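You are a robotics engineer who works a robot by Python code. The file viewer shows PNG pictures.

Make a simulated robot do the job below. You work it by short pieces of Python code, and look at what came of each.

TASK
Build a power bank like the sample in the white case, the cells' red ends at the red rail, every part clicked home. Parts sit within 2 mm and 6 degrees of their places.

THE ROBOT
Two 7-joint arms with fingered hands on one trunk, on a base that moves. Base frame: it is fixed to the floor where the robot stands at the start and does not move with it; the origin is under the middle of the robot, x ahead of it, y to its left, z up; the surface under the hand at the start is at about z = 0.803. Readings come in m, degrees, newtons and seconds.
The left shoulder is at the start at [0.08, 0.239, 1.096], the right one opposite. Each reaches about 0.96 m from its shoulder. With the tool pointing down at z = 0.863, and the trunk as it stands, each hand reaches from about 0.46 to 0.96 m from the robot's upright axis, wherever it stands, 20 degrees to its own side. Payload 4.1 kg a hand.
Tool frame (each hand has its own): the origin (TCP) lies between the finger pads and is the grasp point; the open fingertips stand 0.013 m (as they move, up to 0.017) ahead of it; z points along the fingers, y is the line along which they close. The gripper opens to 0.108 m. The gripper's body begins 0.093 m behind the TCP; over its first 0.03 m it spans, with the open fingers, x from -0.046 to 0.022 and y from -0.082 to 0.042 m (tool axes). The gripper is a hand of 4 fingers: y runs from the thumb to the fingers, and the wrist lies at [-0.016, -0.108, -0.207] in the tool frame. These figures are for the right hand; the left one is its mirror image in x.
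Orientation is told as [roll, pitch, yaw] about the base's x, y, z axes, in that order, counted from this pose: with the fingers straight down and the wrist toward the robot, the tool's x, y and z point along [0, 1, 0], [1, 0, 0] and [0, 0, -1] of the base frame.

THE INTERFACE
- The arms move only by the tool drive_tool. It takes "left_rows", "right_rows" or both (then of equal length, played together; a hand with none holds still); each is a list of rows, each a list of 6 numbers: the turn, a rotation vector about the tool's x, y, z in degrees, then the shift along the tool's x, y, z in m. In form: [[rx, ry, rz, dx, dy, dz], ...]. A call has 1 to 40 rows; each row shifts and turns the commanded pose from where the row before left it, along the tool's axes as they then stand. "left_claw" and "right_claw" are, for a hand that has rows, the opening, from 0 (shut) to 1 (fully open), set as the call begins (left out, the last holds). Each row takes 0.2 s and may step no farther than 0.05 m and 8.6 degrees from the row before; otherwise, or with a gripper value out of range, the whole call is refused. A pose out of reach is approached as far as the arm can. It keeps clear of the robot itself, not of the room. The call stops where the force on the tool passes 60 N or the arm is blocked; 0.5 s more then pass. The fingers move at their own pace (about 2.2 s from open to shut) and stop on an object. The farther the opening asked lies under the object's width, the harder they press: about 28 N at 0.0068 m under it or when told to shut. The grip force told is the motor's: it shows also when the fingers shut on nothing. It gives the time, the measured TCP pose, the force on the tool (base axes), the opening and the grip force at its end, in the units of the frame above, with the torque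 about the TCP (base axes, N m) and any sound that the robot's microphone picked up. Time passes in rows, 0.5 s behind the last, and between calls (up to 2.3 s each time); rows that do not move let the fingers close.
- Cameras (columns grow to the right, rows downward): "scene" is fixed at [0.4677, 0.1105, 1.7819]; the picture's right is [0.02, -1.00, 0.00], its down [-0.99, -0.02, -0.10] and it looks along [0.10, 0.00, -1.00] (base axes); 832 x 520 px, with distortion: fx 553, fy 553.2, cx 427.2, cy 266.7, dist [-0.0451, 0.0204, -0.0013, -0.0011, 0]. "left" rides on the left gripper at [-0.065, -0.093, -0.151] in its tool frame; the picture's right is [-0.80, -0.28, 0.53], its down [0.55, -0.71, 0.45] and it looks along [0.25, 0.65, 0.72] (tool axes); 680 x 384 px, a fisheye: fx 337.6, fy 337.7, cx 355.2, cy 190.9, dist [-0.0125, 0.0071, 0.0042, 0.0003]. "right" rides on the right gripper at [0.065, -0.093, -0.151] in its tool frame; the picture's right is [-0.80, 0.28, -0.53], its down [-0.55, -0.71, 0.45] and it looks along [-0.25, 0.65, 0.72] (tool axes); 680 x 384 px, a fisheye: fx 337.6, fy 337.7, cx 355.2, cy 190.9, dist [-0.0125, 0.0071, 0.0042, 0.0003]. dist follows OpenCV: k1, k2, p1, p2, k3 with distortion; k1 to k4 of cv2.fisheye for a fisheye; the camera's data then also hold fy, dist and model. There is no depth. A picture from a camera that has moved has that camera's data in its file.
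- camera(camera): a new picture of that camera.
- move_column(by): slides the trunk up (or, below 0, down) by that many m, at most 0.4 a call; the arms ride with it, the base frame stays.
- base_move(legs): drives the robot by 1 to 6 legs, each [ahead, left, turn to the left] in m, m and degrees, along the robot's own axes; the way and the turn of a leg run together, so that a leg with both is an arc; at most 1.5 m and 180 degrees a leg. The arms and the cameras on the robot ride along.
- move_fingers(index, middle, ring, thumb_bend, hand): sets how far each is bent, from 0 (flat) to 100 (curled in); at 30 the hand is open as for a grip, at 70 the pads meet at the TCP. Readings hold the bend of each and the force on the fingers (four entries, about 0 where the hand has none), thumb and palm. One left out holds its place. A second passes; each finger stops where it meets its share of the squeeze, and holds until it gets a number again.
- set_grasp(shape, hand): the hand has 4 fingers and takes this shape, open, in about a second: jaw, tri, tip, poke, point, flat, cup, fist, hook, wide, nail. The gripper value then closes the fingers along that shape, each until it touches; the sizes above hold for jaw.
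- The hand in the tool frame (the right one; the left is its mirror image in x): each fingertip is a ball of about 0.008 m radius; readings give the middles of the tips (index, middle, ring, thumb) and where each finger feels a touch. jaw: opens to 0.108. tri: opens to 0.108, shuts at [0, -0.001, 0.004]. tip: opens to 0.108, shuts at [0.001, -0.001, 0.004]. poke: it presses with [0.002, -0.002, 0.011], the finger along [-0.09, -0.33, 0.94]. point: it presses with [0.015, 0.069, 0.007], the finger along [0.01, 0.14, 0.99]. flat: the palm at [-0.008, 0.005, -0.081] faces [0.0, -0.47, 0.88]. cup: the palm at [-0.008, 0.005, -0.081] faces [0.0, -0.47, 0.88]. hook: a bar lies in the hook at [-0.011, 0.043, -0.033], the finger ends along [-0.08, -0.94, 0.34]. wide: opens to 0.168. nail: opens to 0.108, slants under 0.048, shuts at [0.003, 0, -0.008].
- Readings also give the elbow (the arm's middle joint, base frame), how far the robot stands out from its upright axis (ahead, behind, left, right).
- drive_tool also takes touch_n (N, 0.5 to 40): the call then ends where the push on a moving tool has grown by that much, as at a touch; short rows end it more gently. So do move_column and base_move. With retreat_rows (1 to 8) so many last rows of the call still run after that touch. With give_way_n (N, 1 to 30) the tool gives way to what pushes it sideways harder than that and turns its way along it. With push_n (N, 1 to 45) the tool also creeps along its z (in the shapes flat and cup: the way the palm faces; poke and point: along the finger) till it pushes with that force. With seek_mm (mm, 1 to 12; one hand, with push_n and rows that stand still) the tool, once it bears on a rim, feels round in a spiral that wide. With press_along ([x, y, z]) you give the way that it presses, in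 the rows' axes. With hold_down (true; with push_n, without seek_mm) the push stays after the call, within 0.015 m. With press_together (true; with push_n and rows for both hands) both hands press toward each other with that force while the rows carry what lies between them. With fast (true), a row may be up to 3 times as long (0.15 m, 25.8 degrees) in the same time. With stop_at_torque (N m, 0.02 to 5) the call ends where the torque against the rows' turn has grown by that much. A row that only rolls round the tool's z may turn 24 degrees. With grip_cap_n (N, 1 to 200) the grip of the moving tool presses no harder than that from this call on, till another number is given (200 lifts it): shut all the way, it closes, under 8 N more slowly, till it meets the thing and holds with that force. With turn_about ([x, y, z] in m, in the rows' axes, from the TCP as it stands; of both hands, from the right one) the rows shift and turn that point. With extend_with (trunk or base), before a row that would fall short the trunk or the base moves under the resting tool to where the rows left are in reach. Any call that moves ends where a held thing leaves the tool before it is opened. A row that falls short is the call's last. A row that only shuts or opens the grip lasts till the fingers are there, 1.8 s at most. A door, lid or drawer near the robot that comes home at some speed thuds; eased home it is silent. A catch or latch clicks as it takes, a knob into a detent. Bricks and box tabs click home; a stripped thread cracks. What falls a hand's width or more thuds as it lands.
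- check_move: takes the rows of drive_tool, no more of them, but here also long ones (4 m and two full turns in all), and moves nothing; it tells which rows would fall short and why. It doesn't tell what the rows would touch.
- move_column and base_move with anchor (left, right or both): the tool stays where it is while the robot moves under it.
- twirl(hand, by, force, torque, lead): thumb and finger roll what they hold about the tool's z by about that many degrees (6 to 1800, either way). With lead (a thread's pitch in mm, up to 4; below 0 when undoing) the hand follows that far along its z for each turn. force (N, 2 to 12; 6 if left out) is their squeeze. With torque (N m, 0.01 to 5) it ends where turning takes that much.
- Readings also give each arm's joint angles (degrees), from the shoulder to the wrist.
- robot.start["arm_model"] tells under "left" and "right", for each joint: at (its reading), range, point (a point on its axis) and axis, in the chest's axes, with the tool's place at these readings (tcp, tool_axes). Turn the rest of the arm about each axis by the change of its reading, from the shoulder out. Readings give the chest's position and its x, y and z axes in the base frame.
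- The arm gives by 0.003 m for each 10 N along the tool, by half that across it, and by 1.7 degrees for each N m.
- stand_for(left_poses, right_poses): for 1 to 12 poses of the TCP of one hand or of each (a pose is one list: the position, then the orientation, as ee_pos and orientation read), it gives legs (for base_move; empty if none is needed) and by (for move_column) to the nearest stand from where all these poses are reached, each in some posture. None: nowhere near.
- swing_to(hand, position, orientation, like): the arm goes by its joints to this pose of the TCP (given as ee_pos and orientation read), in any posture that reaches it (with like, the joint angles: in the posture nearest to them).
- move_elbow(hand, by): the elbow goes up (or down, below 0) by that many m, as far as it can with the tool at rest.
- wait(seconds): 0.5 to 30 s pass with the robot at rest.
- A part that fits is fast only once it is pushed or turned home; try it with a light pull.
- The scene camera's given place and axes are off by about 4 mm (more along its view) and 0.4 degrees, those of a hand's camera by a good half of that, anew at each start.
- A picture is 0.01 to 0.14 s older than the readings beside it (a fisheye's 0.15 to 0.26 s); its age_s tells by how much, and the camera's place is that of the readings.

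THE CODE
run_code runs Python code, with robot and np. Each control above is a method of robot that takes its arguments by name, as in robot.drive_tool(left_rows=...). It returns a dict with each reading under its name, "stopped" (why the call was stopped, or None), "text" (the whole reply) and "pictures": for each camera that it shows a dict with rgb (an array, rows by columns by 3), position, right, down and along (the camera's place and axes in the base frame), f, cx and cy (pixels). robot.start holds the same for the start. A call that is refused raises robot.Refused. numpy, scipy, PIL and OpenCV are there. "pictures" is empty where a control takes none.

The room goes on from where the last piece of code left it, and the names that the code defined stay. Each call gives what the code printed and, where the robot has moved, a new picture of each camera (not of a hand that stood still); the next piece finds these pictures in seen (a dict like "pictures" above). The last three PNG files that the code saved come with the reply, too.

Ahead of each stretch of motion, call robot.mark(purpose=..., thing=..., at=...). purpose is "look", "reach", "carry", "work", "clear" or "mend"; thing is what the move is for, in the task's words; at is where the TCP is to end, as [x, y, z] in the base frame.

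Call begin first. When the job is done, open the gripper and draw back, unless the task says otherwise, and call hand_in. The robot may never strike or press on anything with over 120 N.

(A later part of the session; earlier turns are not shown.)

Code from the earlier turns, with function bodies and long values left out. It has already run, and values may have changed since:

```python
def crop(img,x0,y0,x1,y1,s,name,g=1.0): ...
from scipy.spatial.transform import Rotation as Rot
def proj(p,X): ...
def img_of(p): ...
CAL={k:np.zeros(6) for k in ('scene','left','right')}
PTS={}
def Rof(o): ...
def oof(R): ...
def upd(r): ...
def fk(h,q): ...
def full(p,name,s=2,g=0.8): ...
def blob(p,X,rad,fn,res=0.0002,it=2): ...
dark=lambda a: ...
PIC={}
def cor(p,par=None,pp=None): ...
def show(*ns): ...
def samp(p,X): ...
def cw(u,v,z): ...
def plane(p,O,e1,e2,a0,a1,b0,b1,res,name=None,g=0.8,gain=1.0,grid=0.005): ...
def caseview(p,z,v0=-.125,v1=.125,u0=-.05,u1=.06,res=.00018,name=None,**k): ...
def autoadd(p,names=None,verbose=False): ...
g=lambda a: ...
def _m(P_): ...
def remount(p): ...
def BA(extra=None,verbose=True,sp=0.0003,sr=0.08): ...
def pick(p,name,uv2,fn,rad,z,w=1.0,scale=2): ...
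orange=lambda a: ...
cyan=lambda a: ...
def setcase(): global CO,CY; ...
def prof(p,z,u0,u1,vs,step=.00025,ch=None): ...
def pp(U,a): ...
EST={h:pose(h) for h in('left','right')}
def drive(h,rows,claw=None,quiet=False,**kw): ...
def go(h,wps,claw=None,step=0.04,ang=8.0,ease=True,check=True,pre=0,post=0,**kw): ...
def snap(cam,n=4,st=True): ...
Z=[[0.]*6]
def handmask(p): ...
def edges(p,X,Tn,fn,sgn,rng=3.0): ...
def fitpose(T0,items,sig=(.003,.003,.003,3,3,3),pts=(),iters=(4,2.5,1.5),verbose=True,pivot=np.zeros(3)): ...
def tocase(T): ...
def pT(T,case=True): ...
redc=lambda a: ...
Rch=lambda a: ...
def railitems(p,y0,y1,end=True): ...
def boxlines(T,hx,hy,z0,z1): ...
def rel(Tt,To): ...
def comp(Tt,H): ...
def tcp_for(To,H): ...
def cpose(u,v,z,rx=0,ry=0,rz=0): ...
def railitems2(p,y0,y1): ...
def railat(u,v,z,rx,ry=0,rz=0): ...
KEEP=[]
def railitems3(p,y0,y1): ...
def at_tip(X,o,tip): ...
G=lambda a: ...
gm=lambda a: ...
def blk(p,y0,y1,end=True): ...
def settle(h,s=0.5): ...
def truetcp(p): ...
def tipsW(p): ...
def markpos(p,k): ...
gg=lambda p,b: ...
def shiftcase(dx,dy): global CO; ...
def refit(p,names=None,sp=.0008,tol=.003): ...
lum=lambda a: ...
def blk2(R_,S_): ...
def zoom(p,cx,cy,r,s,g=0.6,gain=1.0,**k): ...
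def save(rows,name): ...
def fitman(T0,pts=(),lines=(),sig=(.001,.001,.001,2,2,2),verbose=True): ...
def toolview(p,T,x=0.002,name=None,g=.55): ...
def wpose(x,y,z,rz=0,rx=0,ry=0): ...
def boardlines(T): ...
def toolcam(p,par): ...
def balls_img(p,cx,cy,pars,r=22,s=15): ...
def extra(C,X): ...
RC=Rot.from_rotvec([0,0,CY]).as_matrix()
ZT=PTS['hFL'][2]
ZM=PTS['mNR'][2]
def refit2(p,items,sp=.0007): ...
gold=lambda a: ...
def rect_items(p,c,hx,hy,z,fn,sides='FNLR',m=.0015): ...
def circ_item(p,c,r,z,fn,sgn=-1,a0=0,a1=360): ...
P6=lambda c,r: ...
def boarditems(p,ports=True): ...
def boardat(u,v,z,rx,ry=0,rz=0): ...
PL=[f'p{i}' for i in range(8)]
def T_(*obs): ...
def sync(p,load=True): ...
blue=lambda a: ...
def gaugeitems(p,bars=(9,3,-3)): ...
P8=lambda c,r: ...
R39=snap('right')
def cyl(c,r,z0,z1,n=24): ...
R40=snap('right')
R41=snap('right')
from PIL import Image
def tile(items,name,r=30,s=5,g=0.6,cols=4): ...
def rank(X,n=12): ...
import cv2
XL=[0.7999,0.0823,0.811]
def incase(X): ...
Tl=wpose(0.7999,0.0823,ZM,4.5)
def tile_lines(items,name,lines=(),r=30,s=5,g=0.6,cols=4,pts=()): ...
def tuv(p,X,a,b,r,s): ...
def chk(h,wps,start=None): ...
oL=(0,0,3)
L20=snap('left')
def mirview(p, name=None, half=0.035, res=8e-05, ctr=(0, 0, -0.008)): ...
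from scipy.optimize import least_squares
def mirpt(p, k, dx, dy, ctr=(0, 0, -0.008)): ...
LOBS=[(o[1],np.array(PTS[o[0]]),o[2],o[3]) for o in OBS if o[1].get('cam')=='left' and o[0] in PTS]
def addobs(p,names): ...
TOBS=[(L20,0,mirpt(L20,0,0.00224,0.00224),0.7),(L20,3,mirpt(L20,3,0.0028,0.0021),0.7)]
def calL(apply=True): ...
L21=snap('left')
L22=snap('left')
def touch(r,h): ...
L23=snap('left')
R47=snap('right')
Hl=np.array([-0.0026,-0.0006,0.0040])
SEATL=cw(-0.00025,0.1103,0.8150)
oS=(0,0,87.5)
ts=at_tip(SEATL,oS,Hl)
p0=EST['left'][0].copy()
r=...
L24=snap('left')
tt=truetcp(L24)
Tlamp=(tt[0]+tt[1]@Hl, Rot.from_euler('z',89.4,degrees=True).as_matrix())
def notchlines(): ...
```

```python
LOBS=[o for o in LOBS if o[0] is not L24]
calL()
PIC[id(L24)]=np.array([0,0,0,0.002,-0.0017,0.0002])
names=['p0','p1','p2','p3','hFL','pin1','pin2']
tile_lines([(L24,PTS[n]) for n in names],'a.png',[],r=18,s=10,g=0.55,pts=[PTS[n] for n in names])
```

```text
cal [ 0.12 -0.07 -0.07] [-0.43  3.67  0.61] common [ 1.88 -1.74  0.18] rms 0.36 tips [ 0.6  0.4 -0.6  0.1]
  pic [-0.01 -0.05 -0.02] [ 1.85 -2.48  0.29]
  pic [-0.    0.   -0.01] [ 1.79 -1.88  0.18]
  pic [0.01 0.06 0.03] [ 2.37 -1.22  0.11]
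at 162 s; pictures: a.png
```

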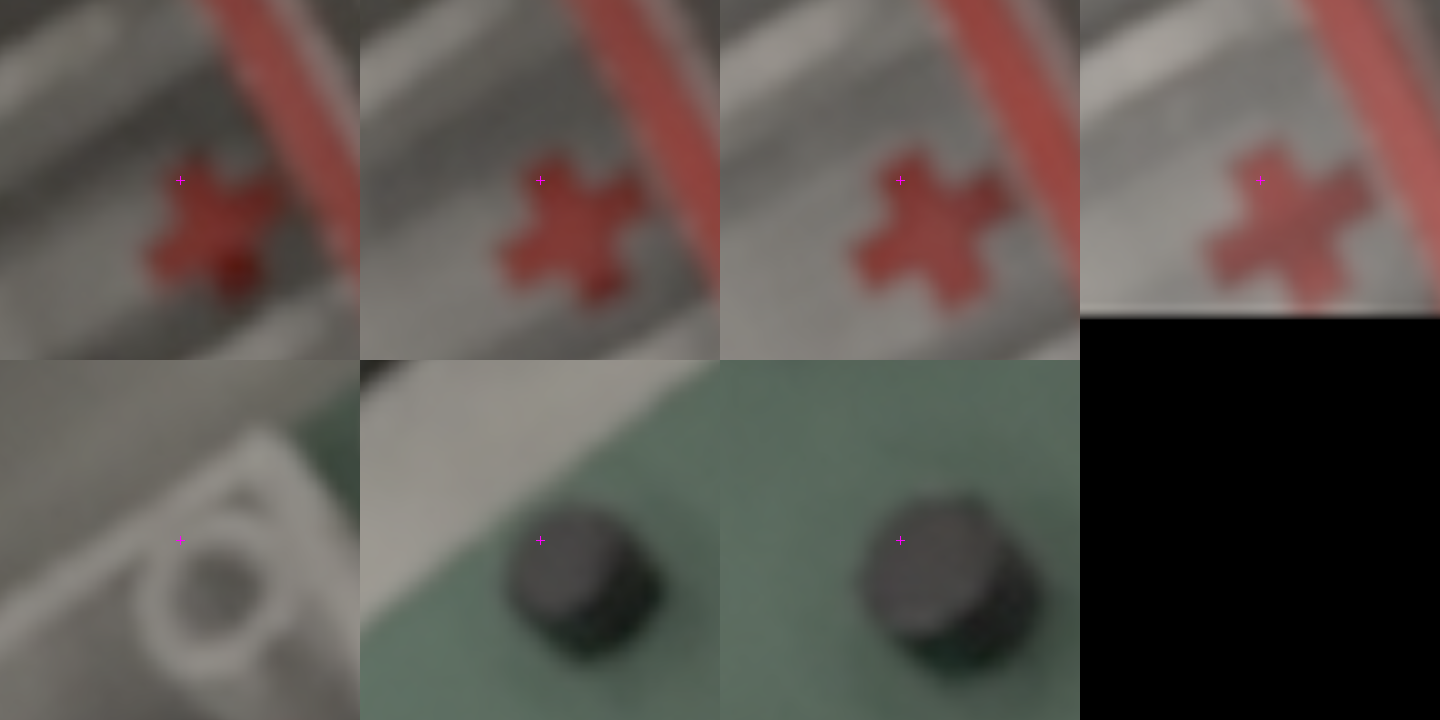

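```python
from scipy.ndimage import gaussian_filter
def sampw(p,P,c=None):
    c=cor(p) if c is None else c
    uv=proj(c,P.reshape(-1,3)).reshape(P.shape[:-1]+(2,)).astype(np.float32)
    H,W=p['rgb'].shape[:2]
    ok=(uv[...,0]>1)&(uv[...,0]<W-2)&(uv[...,1]>1)&(uv[...,1]<H-2)
    return cv2.remap(img_of(p).astype(np.float32),uv[...,0],uv[...,1],cv2.INTER_CUBIC),ok
def plusfit(p,n,search=0.005,verbose=False):
    X=np.array(PTS[n]); res=0.0002; h=0.0065+search
    a=np.arange(-h,h+1e-9,res); U,V=np.meshgrid(a,a,indexing='ij')
    P=X+U[...,None]*RC[:,0]+V[...,None]*RC[:,1]
    im,ok=sampw(p,P); s=im.sum(-1)+10
    f=(im[...,0]-(im[...,1]+im[...,2])/2)/s
    k=int(round(0.0065/res)); t=np.arange(-k,k+1)*res; TU,TV=np.meshgrid(t,t,indexing='ij')
    T=(((abs(TU)<0.0046)&(abs(TV)<0.0014))|((abs(TV)<0.0046)&(abs(TU)<0.0014))).astype(np.float32)
    T=gaussian_filter(T,0.0006/res)
    M=((TU<0.0032)&(np.hypot(TU,TV)<0.0065)).astype(np.float32)
    if ok.mean()<0.8: return None
    C=cv2.matchTemplate(f.astype(np.float32),T,cv2.TM_CCOEFF_NORMED,mask=M); C=np.nan_to_num(C,posinf=0,neginf=0)
    i,j=np.unravel_index(C.argmax(),C.shape)
    if not(0<i<C.shape[0]-1 and 0<j<C.shape[1]-1) or C[i,j]<0.8: 
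        if verbose: print(n,'no',C.max())
        return None
    di=(C[i-1,j]-C[i+1,j])/(2*(C[i-1,j]-2*C[i,j]+C[i+1,j])); dj=(C[i,j-1]-C[i,j+1])/(2*(C[i,j-1]-2*C[i,j]+C[i,j+1]))
    du=a[0]+(i+di+k)*res; dv=a[0]+(j+dj+k)*res
    if verbose: print(n,round(du*1000,2),round(dv*1000,2),round(float(C[i,j]),2),end='; ')
    return proj(cor(p),X+du*RC[:,0]+dv*RC[:,1])
def ringfit(p,n,r0=0.0026,r1=0.0046,search=0.005,verbose=False,thr=0.6):
    X=np.array(PTS[n]); res=0.0002; h=r1+search
    a=np.arange(-h,h+1e-9,res); U,V=np.meshgrid(a,a,indexing='ij')
    P=X+U[...,None]*RC[:,0]+V[...,None]*RC[:,1]
    im,ok=sampw(p,P); f=im.sum(-1)
    if ok.mean()<0.8: return None
    k=int(round(r1/res)); t=np.arange(-k,k+1)*res; TU,TV=np.meshgrid(t,t,indexing='ij'); Rr=np.hypot(TU,TV)
    T=gaussian_filter(((Rr>r0)&(Rr<r1)).astype(np.float32),0.0005/res); M=(Rr<r1-0.0004).astype(np.float32)
    C=cv2.matchTemplate(f.astype(np.float32),T,cv2.TM_CCOEFF_NORMED,mask=M); C=np.nan_to_num(C,posinf=0,neginf=0)
    i,j=np.unravel_index(C.argmax(),C.shape)
    if not(0<i<C.shape[0]-1 and 0<j<C.shape[1]-1) or C[i,j]<thr:
        if verbose: print(n,'no',C.max())
        return None
    di=(C[i-1,j]-C[i+1,j])/(2*(C[i-1,j]-2*C[i,j]+C[i+1,j])); dj=(C[i,j-1]-C[i,j+1])/(2*(C[i,j-1]-2*C[i,j]+C[i,j+1]))
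    du=a[0]+(i+di+k)*res; dv=a[0]+(j+dj+k)*res
    if verbose: print(n,round(du*1000,2),round(dv*1000,2),round(float(C[i,j]),2),end='; ')
    return proj(cor(p),X+du*RC[:,0]+dv*RC[:,1])
for p in (L20,L24,R41):
    for n in PL: plusfit(p,n,verbose=True)
    for n in ['hFL','hNL','hFR','hNR']: ringfit(p,n,verbose=True)
    print('\n')
```

```text
p0 0.12 -0.06 0.95; p1 0.1 -0.05 0.95; p2 0.06 -0.01 0.95; p3 0.07 0.03 0.95; p4 0.06 0.12 0.96; p5 0.03 0.04 0.95; p6 0.02 -0.02 0.95; hFL -0.08 -0.08 0.97; 

p0 0.51 -3.82 0.98; p1 0.45 -3.46 0.99; p2 0.34 -3.2 0.99; hFL 0.38 -4.0 0.97; hNL 1.01 -4.05 0.63; 

p1 0.02 -0.04 0.99; p2 -0.0 -0.03 0.99; p3 0.02 -0.03 0.99; p4 0.03 -0.01 0.99; p5 0.01 0.08 0.99; p6 0.02 0.05 0.99; p7 0.06 0.05 0.99; hFR -0.08 -0.18 0.85; hNR no 0.25636214
at 162 s; pictures: none, as the robot has not moved
```

```python
OFF={'w':np.zeros(3),'t':np.zeros(3),'r':np.zeros(3)}
def prior(p,O=None):
    O=OFF if O is None else O; R=p['tcp'][1]
    return np.r_[R@O['r'],O['w']+R@O['t']]
def caseobs(p,names=None,verbose=True,search=0.005):
    out=[]
    for n in (PL+['hFL','hFR','hNL','hNR'] if names is None else names):
        uv=plusfit(p,n,search,verbose=verbose) if n[0]=='p' else ringfit(p,n,search=search,verbose=verbose,thr=0.8)
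        if uv is not None: out.append((p,np.array(PTS[n]),uv,0.25 if n[0]=='p' else 0.35))
    if verbose: print()
    return out
LOBS+=caseobs(L24,['p0','p1','p2','hFL'])
for n,d in [('p3',(2.8,4.6)),('pin1',(2.8,2.0)),('pin2',(3.0,2.6))]:
    LOBS.append((L24,np.array(PTS[n]),proj(cor(L24),np.array(PTS[n]))+d,0.4 if n=='p3' else 1.5))
def calL(apply=True):
    ps=[]
    for o in LOBS:
        if not any(o[0] is q for q in ps): ps.append(o[0])
    def fun(x):
        par=x[:6]; O={'w':x[6:9],'t':x[9:12],'r':x[12:15]}
        res=list(par[:3]/np.radians(0.25))+list(par[3:]/0.0025)+list(O['w']/0.002)+list(O['t']/0.002)+list(O['r']/np.radians(0.3))
        for i,p in enumerate(ps):
            pp=x[15+6*i:21+6*i]; d=pp-prior(p,O); res+=list(d[:3]/np.radians(0.15))+list(d[3:]/0.0009)
            c=cor(p,par,pp); oo=[o for o in LOBS if o[0] is p]
            res+=list(((proj(c,np.array([o[1] for o in oo]))-np.array([o[2] for o in oo]))/np.array([o[3] for o in oo])[:,None]).ravel())
        for p,k,uv,s in TOBS:
            c=cor(p,par,np.zeros(6)); X=p['tcp'][0]+p['tcp'][1]@np.array(p['tips'][k]); res+=list((proj(c,X)-uv)/s)
        return np.array(res)
    x0=np.zeros(15+6*len(ps)); x0[:6]=CAL['left']
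    s=least_squares(fun,x0,x_scale=1e-3); x=s.x
    print('cal',np.degrees(x[:3]).round(2),(x[3:6]*1000).round(2),'w',(x[6:9]*1000).round(2),'t',(x[9:12]*1000).round(2),'r',np.degrees(x[12:15]).round(2),'rms',np.sqrt(np.mean(s.fun**2)).round(2),'tips',s.fun[-2*len(TOBS):].round(1))
    for i,p in enumerate(ps):
        pp=x[15+6*i:21+6*i]; print('  pic',np.degrees(pp[:3]).round(2),(pp[3:]*1000).round(2))
        if apply: PIC[id(p)]=pp.copy()
    if apply: CAL['left']=x[:6].copy(); OFF.update(w=x[6:9].copy(),t=x[9:12].copy(),r=x[12:15].copy())
calL()
tt=truetcp(L24); print(tt[0],oof(tt[1]),EST['left'][0])
Tlamp=(tt[0]+tt[1]@Hl, Rot.from_euler('z',89.4,degrees=True).as_matrix()); pT(Tlamp)
tile_lines([(L24,SEATL+[0,0,0.018])],'b.png',boxlines(Tlamp,0.00515,0.0079,0,0.014)+notchlines(),r=40,s=11,g=0.5)
tile_lines([(L24,SEATL+[0,0,0.018])],'a.png',[],r=40,s=11,g=0.5)
```

```text
p0 0.51 -3.82 0.98; p1 0.45 -3.46 0.99; p2 0.34 -3.2 0.99; hFL 0.38 -4.0 0.97; 
cal [ 0.16 -0.03 -0.07] [-0.31  3.5   0.39] w [ 0.43 -0.56  0.52] t [-1.34  1.71 -0.5 ] r [ 0.07  0.05 -0.01] rms 0.36 tips [ 0.7  0.4 -0.7  0. ]
  pic [ 0.03  0.   -0.05] [ 1.98 -2.58  0.89]
  pic [ 0.06  0.08 -0.02] [ 1.98 -1.98  0.95]
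  pic [0.1  0.14 0.01] [ 2.64 -1.42  0.46]
  pic [-0.08  0.05  0.11] [1.8  1.29 1.88]
[0.5492 0.2128 0.8372] [-0.0581 -0.0198 87.7075] [0.5502 0.2095 0.838 ]
  uvz [ -1.26 113.59 833.18] rot [ 0.  0. 90.]
at 162 s; pictures: b.png, a.png
```

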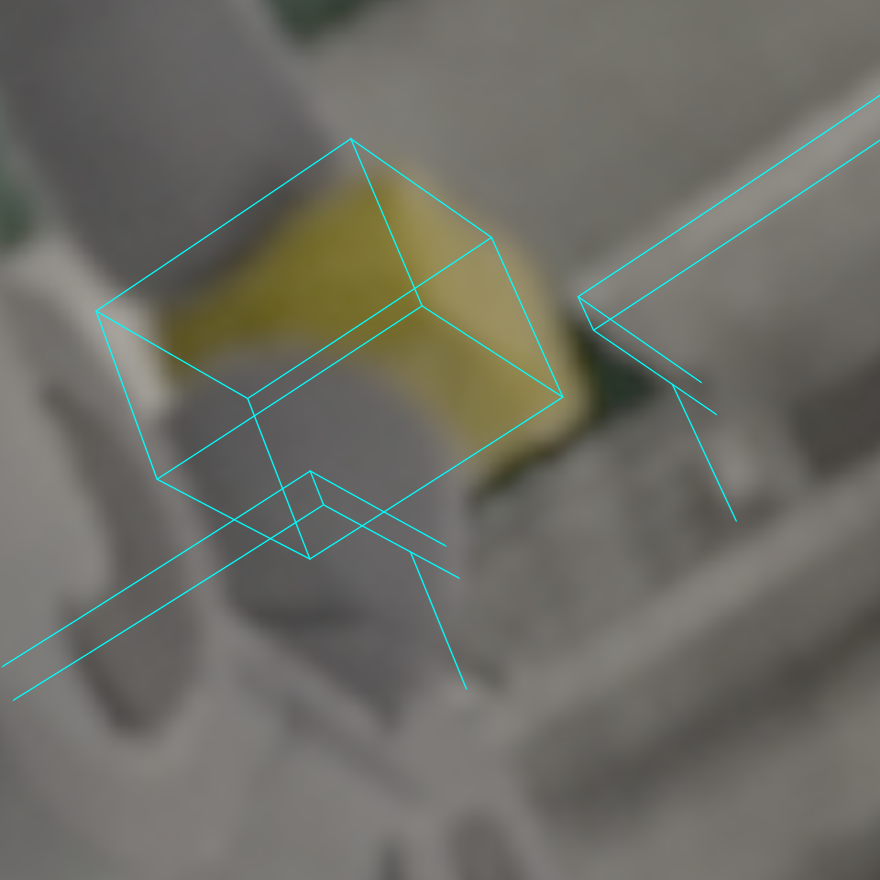

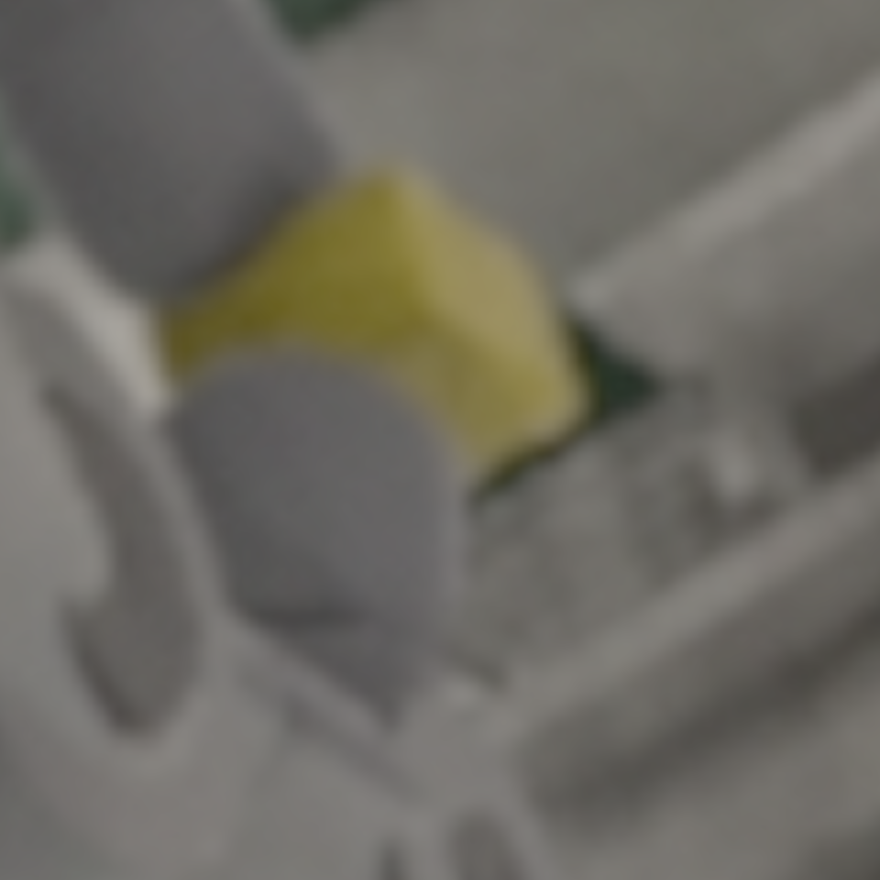

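```python
def side(ps,x0,y0,x1,y1,s,name,g=0.6,gain=1.0):
    ims=[(255*(np.clip(gain*cv2.resize(img_of(p)[y0:y1,x0:x1].astype(np.float32),None,fx=s,fy=s,interpolation=cv2.INTER_CUBIC),0,255)/255)**g).astype(np.uint8) for p in ps]
    Image.fromarray(np.hstack(ims)).save(name)
side([L22,L23,L24],335,215,395,285,8,'a.png',g=0.5)
for p in (L21,L22,L23):
    PIC[id(p)]=prior(p); print(truetcp(p)[0], blob(p,np.array(PTS['ring']),0.011,orange)[1])
print(PTS['ring'])
```

```text
[0.8007 0.0856 0.8285] [0.7756 0.1446 0.8166]
[0.8037 0.0855 0.8095] [0.7758 0.1433 0.8166]
[0.8037 0.0855 0.8095] [0.7758 0.1432 0.8166]
[0.7744 0.1432 0.8166]
at 162 s; pictures: a.png
```

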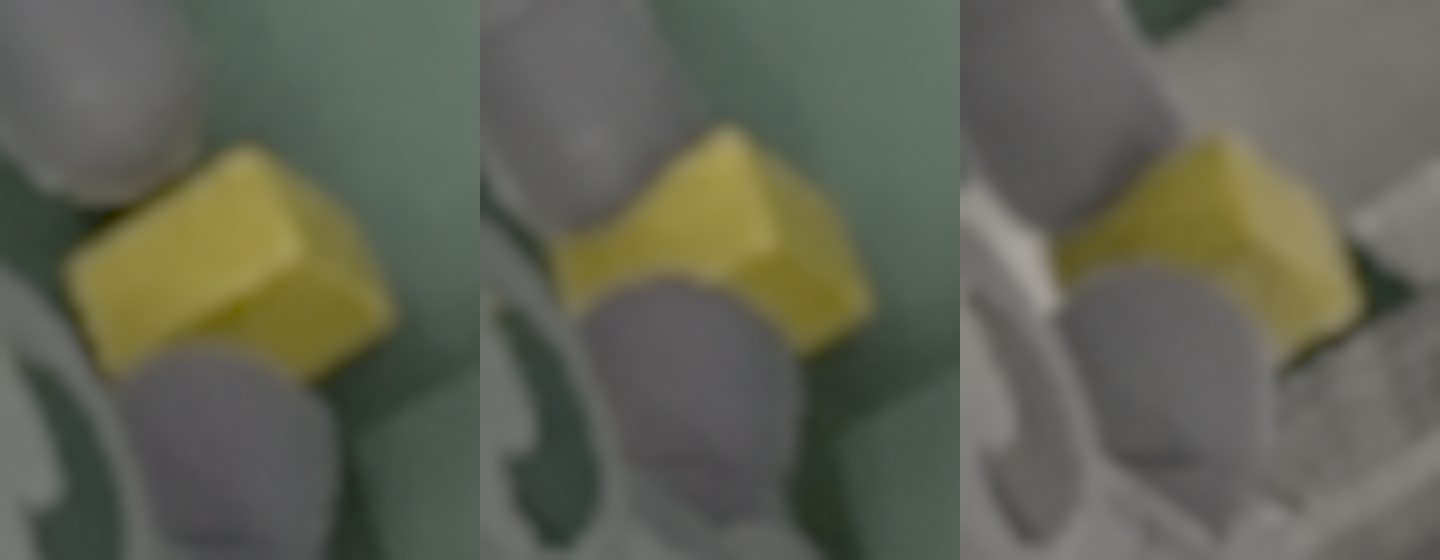

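```python
def fit_tool(p,pts,T0,sig):
    # pts: [(object point, pixel)], T0 in tool frame; returns T in tool frame
    tt=truetcp(p); c=cor(p)
    def mk(x): return (T0[0]+x[:3], Rot.from_rotvec(x[3:]).as_matrix()@T0[1])
    def fun(x):
        T=mk(x); P=np.array([tt[0]+tt[1]@(T[0]+T[1]@np.array(a)) for a,b in pts])
        return np.r_[((proj(c,P)-np.array([b for a,b in pts]))/0.5).ravel(), x[:3]/np.array(sig[:3]), x[3:]/np.radians(sig[3:])]
    s=least_squares(fun,np.zeros(6),x_scale=1e-3); T=mk(s.x)
    print('d',(s.x[:3]*1000).round(2),np.degrees(s.x[3:]).round(1),'sd',(np.sqrt(np.diag(np.linalg.inv(s.jac.T@s.jac)))*[1e3,1e3,1e3,57.3,57.3,57.3]).round(2),'res',(s.fun[:2*len(pts)]*0.5).round(1))
    return T
hx,hy,hz=0.0049,0.0076,0.0068
cs=[(hx,-hy,hz),(-hx,-hy,hz),(-hx,-hy,-hz),(hx,-hy,-hz),(hx,hy,hz)]
def pk(l): return [(c,np.array([335+(a+0.5)/8-0.5,215+(b+0.5)/8-0.5])) for c,(a,b) in zip(cs,l)]
R0t=Rof((0,0,0)).T
T0=(np.array([-0.0026,-0.0002,-0.003]),R0t@Rot.from_euler('z',1.9,degrees=True).as_matrix())
tt22=truetcp(L22); T22=rel(tt22,(np.array([0.7999,0.0823,0.8114]),Rot.from_euler('z',4.5,degrees=True).as_matrix())); print(T22[0])
Ta=fit_tool(L22,pk([(248,143),(298,250),(395,318),(350,215),(65,272)]),T22,(0.003,0.003,0.0007,1,1,3)); print(Ta[0])
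Tb=fit_tool(L23,pk([(250,125),(288,235),(393,312),(350,200),(75,245)]),T0,(0.003,0.0003,0.003,4,4,4)); print(Tb[0])
Tc=fit_tool(L24,pk([(262,133),(285,235),(402,312),(368,210),(92,243)]),T0,(0.003,0.0003,0.003,4,4,4)); print(Tc[0])
TW=comp(truetcp(L24),Tc); pT(TW)
tile_lines([(L24,SEATL+[0,0,0.018])],'b.png',boxlines(TW,0.00515,0.0079,-0.007,0.007)+notchlines(),r=40,s=11,g=0.5)
```

```text
[-0.003  -0.0039 -0.0019]
d [ 0.17  1.39 -0.14] [ 0.9  0.1 -2.2] sd [0.28 0.45 0.65 0.77 0.73 0.96] res [-0.4 -0.1  0.1  0.5  0.4  0.2 -0.6 -0.3  0.5 -0.3]
[-0.0028 -0.0026 -0.002 ]
d [ 0.02 -0.01  2.63] [ 3.8 -0.7  0.8] sd [0.22 0.29 0.51 1.19 1.07 1.04] res [-0.3  0.   0.3  0.2  0.2 -0.3  0.1  0.3 -0.3 -0.2]
[-0.0026 -0.0002 -0.0004]
d [-0.21  0.08  3.89] [ 7.7 -3.5  2.7] sd [0.22 0.29 0.51 1.2  1.08 1.05] res [-0.6 -0.6  0.6  0.3  0.3  0.4  0.2 -0.1 -0.6  0. ]
[-0.0028 -0.0001  0.0009]
  uvz [ -1.04 114.06 836.29] rot [-3.55  7.7  87.23]
at 162 s; pictures: b.png
```

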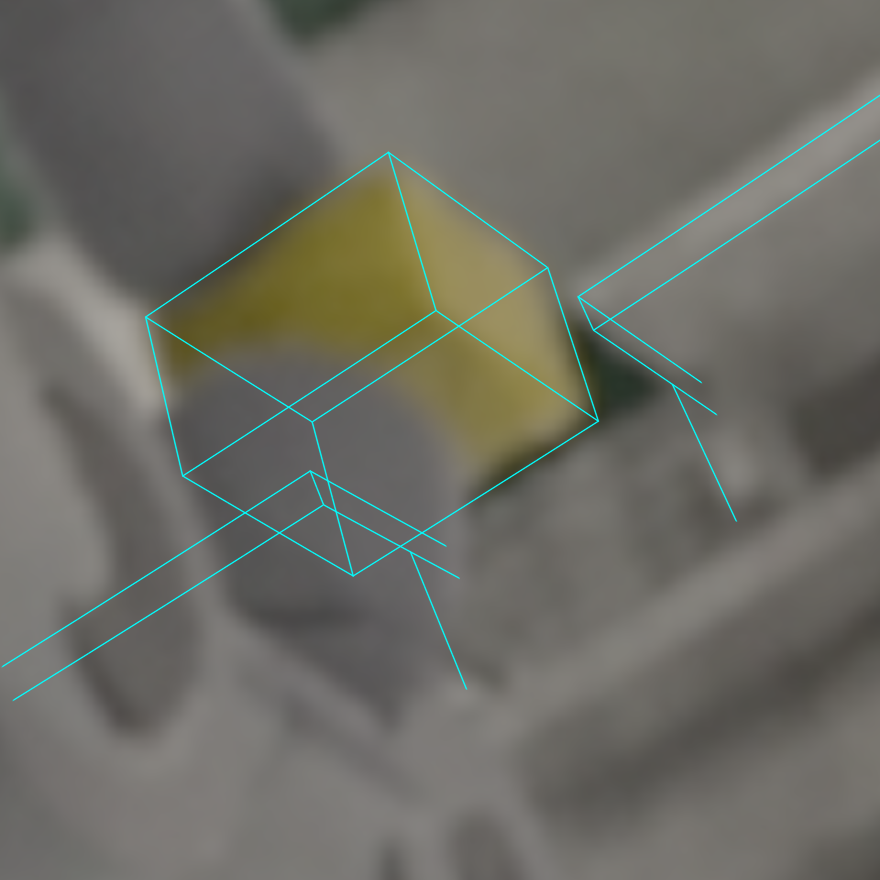

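```python
Image.fromarray(np.vstack([np.hstack([mirview(p,half=0.025,res=0.0001) for p in (L22,L23,L24)]),np.hstack([mirview(p,half=0.025,res=0.0001) for p in (R39,R40,R41)])])).save('a.png')
for p in (L22,L23,L24,R39,R40,R41): print(np.array(p['tips'])[[0,3]].tolist())
```

```text
[[-0.0015, 0.0147, -0.0084], [-0.0008, -0.0172, -0.0086]]
[[-0.0025, 0.0104, -0.0084], [-0.0018, -0.0106, -0.0089]]
[[-0.0028, 0.0108, -0.0085], [-0.0027, -0.0109, -0.0093]]
[[0.0017, 0.0186, -0.0077], [0.0002, -0.0194, -0.0086]]
[[0.003, 0.01, -0.0069], [0.002, -0.0105, -0.0096]]
[[0.003, 0.01, -0.0069], [0.002, -0.0105, -0.0096]]
at 162 s; pictures: a.png
```

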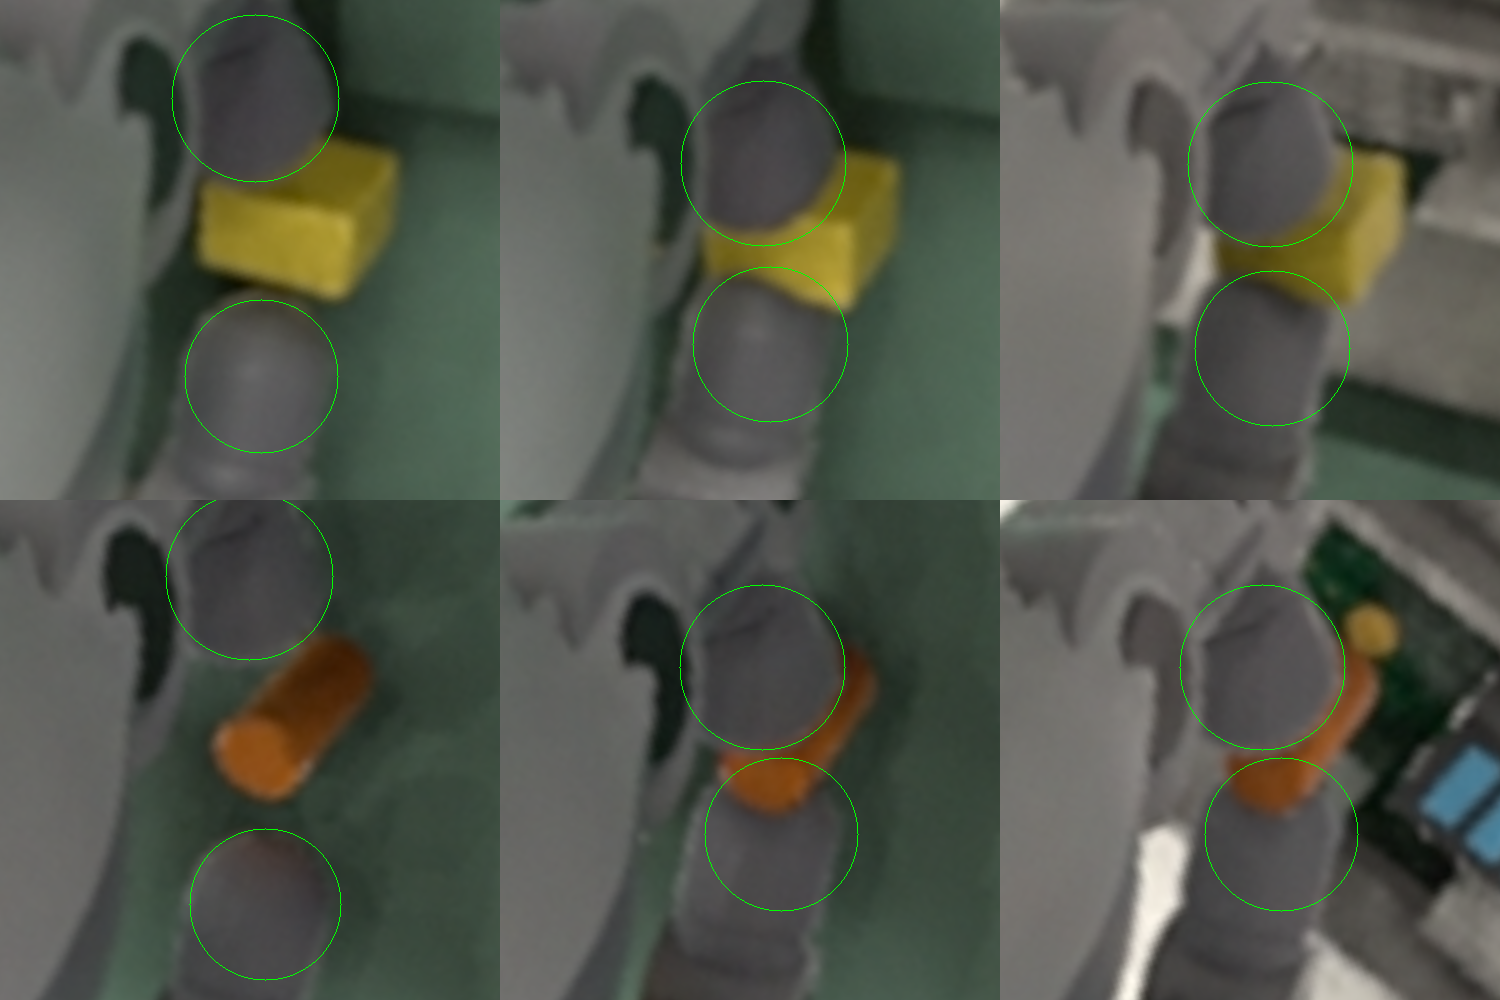

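```python
TOBS+=[(L23,3,mirpt(L23,3,-0.0001,-0.0018),0.7),(L24,3,mirpt(L24,3,-0.0011,-0.0014),0.7),(L22,0,mirpt(L22,0,0,-0.0013),1.0),(L23,0,mirpt(L23,0,0.0,-0.001),1.5)]
TOBS[0]=TOBS[0][:3]+(1.5,); TOBS[1]=TOBS[1][:3]+(1.0,)
calL()
for p in (L21,L22,L23): PIC[id(p)]=prior(p)
tt22=truetcp(L22); T22=rel(tt22,(np.array([0.7999,0.0823,0.8114]),Rot.from_euler('z',4.5,degrees=True).as_matrix())); print(tt22[0],T22[0])
Ta=fit_tool(L22,pk([(248,143),(298,250),(395,318),(350,215),(65,272)]),T22,(0.003,0.003,0.0007,1,1,3)); print(Ta[0])
T0=(np.array([-0.0026,-0.0002,-0.0025]),R0t@Rot.from_euler('z',0,degrees=True).as_matrix())
Tb=fit_tool(L23,pk([(250,125),(288,235),(393,312),(350,200),(75,245)]),T0,(0.003,0.0005,0.0008,3,3,3)); print(Tb[0])
Tc=fit_tool(L24,pk([(262,133),(285,235),(402,312),(368,210),(92,243)]),T0,(0.003,0.0005,0.0008,3,3,3)); print(Tc[0])
TW=comp(truetcp(L24),Tc); pT(TW); print(truetcp(L24)[0])
tile_lines([(L24,SEATL+[0,0,0.018])],'b.png',boxlines(TW,0.00515,0.0079,-0.007,0.007)+notchlines(),r=40,s=11,g=0.5)
```

```text
cal [ 0.16  0.01 -0.03] [-0.26  2.19  0.31] w [ 0.31 -0.54  0.2 ] t [-0.75  0.91 -0.19] r [0.1  0.07 0.03] rms 0.48 tips [ 0.4  1.8 -0.4  2.5 -1.1 -1.4  1.8 -1.3 -0.7  0.3 -0.3  0.5]
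  pic [ 0.03  0.04 -0.09] [ 1.04 -1.92  0.25]
  pic [ 0.08  0.11 -0.06] [ 1.04 -1.36  0.31]
  pic [ 0.11  0.17 -0.03] [ 1.7  -0.77 -0.17]
  pic [-0.11  0.06  0.07] [1.06 0.41 1.21]
[0.8028 0.086  0.8089] [-0.0036 -0.003  -0.0025]
d [ 0.09  1.4  -0.14] [ 0.9  0.1 -2.2] sd [0.28 0.45 0.65 0.77 0.73 0.96] res [-0.4 -0.1  0.1  0.5  0.4  0.2 -0.6 -0.3  0.5 -0.3]
[-0.0035 -0.0016 -0.0026]
d [-1.15  0.1   0.19] [ 3.5 -0.6 -1. ] sd [0.24 0.36 0.55 1.14 1.03 1.  ] res [-0.3 -0.   0.3  0.3  0.3 -0.2  0.2  0.2 -0.5 -0.2]
[-0.0037 -0.0001 -0.0023]
d [-1.53 -0.04  1.01] [ 7.1 -3.1  1. ] sd [0.24 0.36 0.55 1.15 1.03 1.  ] res [-0.6 -0.8  0.7  0.5  0.4  0.5  0.2 -0.2 -1.  -0.1]
[-0.0041 -0.0002 -0.0015]
  uvz [ -0.46 113.01 838.  ] rot [-3.24  7.03 87.08]
[0.5485 0.2119 0.8365]
at 162 s; pictures: b.png
```

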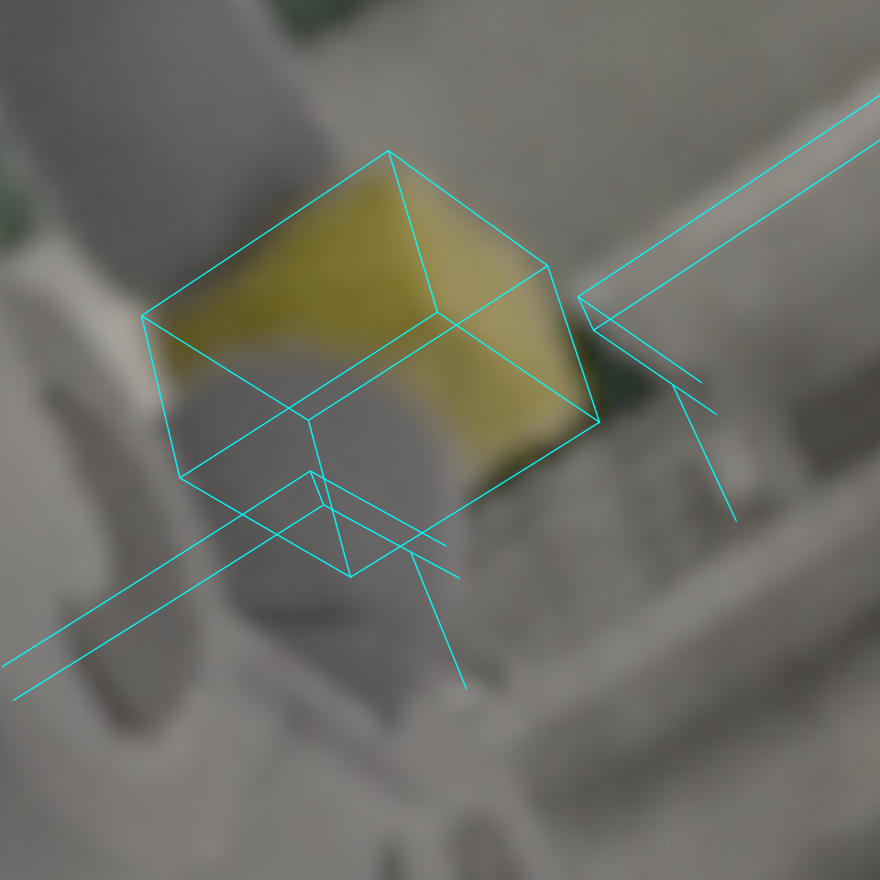

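```python
sync(L24)
Hlamp=(Tc[0],Rot.from_rotvec(np.radians([4.5,-2.0,1.2])).as_matrix()@R0t)
def lampat(z): 
    t=tcp_for(cpose(-0.00025,0.1103,z,0,0,90),Hlamp); return (t[0],tuple(oof(t[1])))
print(lampat(0.822), EST['left'][0])
pT(comp((lampat(0.822)[0],Rof(lampat(0.822)[1])),Hlamp))
```

```text
Traceback (most recent call last):
  File "code110", line 5, in <module>
    print(lampat(0.822), EST['left'][0])
          ~~~~~~^^^^^^^
  File "code110", line 4, in lampat
    t=tcp_for(cpose(-0.00025,0.1103,z,0,0,90),Hlamp); return (t[0],tuple(oof(t[1])))
                                                                         ~~~^^^^^^
  File "code6", line 4, in oof
    def oof(R): return Rot.from_matrix(R@RB.T).as_euler('xyz',degrees=True)
                       ~~~~~~~~~~~~~~~^^^^^^^^
ValueError: Expected `matrix` to have shape (3, 3) or (N, 3, 3), got (3,)
at 162 s; pictures: none, as the robot has not moved
```

```python
def lampat(z): return tcp_for(cpose(-0.00025,0.1103,z,0,0,90),Hlamp)
print(lampat(0.822), EST['left'][0])
pT(comp((lampat(0.822)[0],Rof(lampat(0.822)[1])),Hlamp))
```

```text
(array([0.5486, 0.2091, 0.8207]), array([ 1.9568, -4.5197, 90.5199])) [0.5485 0.2119 0.8365]
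  uvz [ -0.25 110.3  822.  ] rot [ 0.  0. 90.]
at 162 s; pictures: none, as the robot has not moved
```

```python
robot.mark(purpose='carry',thing='lamp',at=[float(x) for x in lampat(0.822)[0]])
r=go('left',[lampat(0.8378),lampat(0.833),lampat(0.826),lampat(0.8205)],step=0.0025,ang=4,ease=False,touch_n=4)
touch(r,'left')
def refitL(p,extra=(),names=None,sp=0.0009,sr=0.15,verbose=True):
    PIC[id(p)]=prior(p); KEEP.append(p); pr=PIC[id(p)].copy()
    oo=caseobs(p,names,verbose=False)+list(extra)
    if not oo: print('no marks'); return
    X=np.array([o[1] for o in oo]); UV=np.array([o[2] for o in oo]); S=np.array([o[3] for o in oo])[:,None]
    fun=lambda d: np.r_[((proj(cor(p,None,pr+d),X)-UV)/S).ravel(),d[:3]/np.radians(sr),d[3:]/sp]
    s=least_squares(fun,np.zeros(6),x_scale=1e-3); PIC[id(p)]=pr+s.x
    if verbose: print('  refitL',len(oo),np.degrees(s.x[:3]).round(2),(s.x[3:]*1000).round(2),'rms',np.sqrt(np.mean(s.fun[:2*len(oo)]**2)).round(2),'tcp',(truetcp(p)[0]*1000).round(1),'EST',(EST['left'][0]*1000).round(1))
    return oo
L25=snap('left'); oo=refitL(L25)
TW=comp(truetcp(L25),Hlamp); pT(TW)
tile_lines([(L25,SEATL+[0,0,0.01])],'b.png',boxlines(cpose(-0.00025,0.1103,0.822,0,0,90),0.00515,0.0079,-0.007,0.007)+notchlines(),r=40,s=11,g=0.5)
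```

```text
t=163.1 left pos [546.2 208.8 833.2] ori [1.8, -4.5, 90.5] F [0.5, -0.3, 2.4] T [0.02, -0.02, 0.01] w 0.0067 grip 8.3 ff [6.5, 0.0, 0.0, 0.0, 6.4, 0.0] stopped stopped in row 5 (left hand): the force on the tool changed by as much as was asked; the commanded pose now lies on the row's line, as far along as the tool got
   | left joints allow a turn about the tool's z of: [140.0, -20.0]
   | stopped in row 5 (left hand): the force on the tool changed by as much as was asked; the commanded pose now lies on the row's line, as far along as the tool got
['left_fingertips: [[-0.0028, 0.0108, -0.0085], [0.0088, -0.002, -0.0643], [0.0263, -0.0052, -0.0715], [-0.0027, -0.0109, -0.0093]]', 'left_touch: [[-0.0033, 0.0052, -0.008], -, -, [-0.0019, -0.0052, -0.0091]]']
  refitL 4 [ 0.01  0.01 -0.05] [ 0.52 -1.39 -0.25] rms 0.55 tcp [548.1 208.6 833. ] EST [546.2 208.8 833.2]
  uvz [ -0.74 109.75 834.32] rot [-0.08  0.11 89.89]
at 164 s; pictures: scene, left, b.png
```

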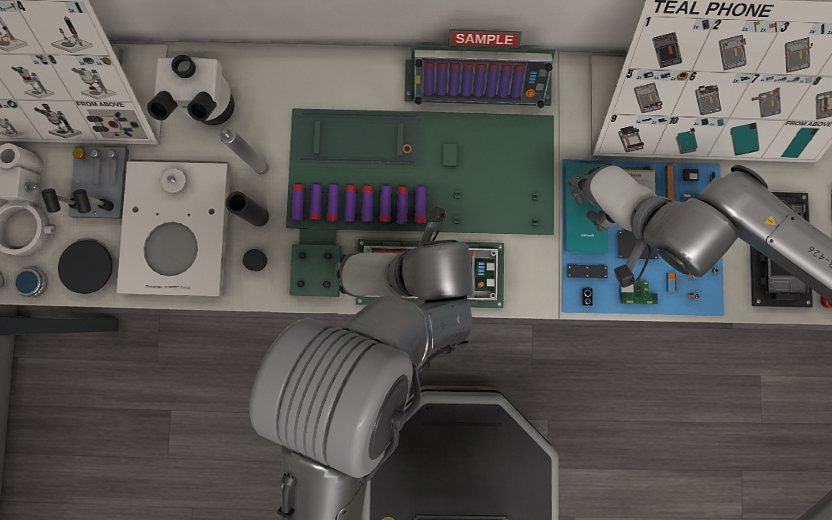

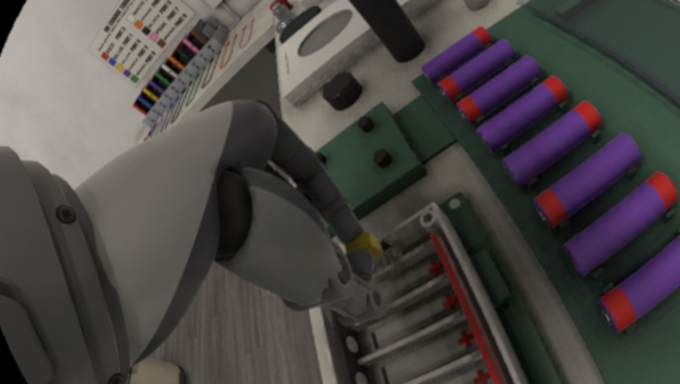

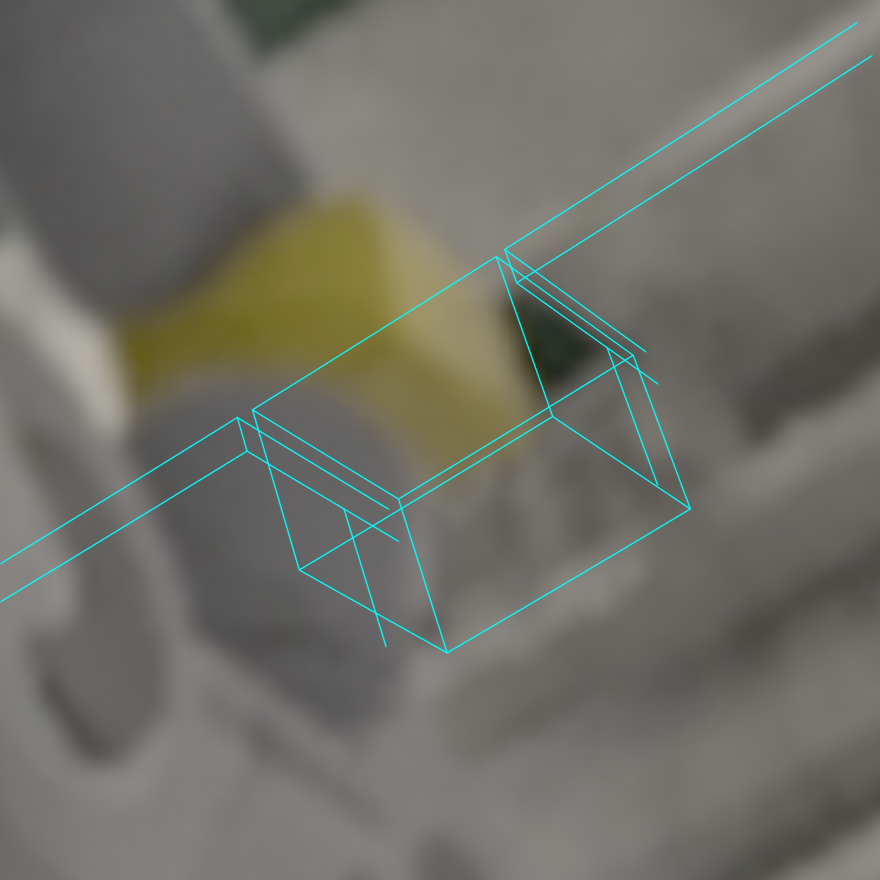

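```python
side([L23,L24,L25],335,215,405,285,7,'a.png',g=0.5)
Ts=[];Fs=[]
for i in range(3):
    r=upd(robot.wait(seconds=0.5)); Ts.append(r['left_torque']); Fs.append(r['left_mean force'])
print(np.array(Ts),np.mean(Fs,0))
TW=comp(truetcp(L25),Tc); pT(TW)
tile_lines([(L25,SEATL+[0,0,0.016])],'b.png',boxlines(TW,0.00515,0.0079,-0.007,0.007)+notchlines(),r=30,s=15,g=0.5)
tile_lines([(L25,SEATL+[0,0,0.016])],'c.png',[],r=30,s=15,g=0.5)
```

```text
[[ 0.01 -0.03 -0.02]
 [-0.02  0.02  0.  ]
 [ 0.    0.04  0.  ]] [ 0.4967 -0.7833  2.09  ]
  uvz [ -0.74 109.75 834.32] rot [-1.23  2.65 90.08]
at 165 s; pictures: scene, a.png, b.png, c.png
```

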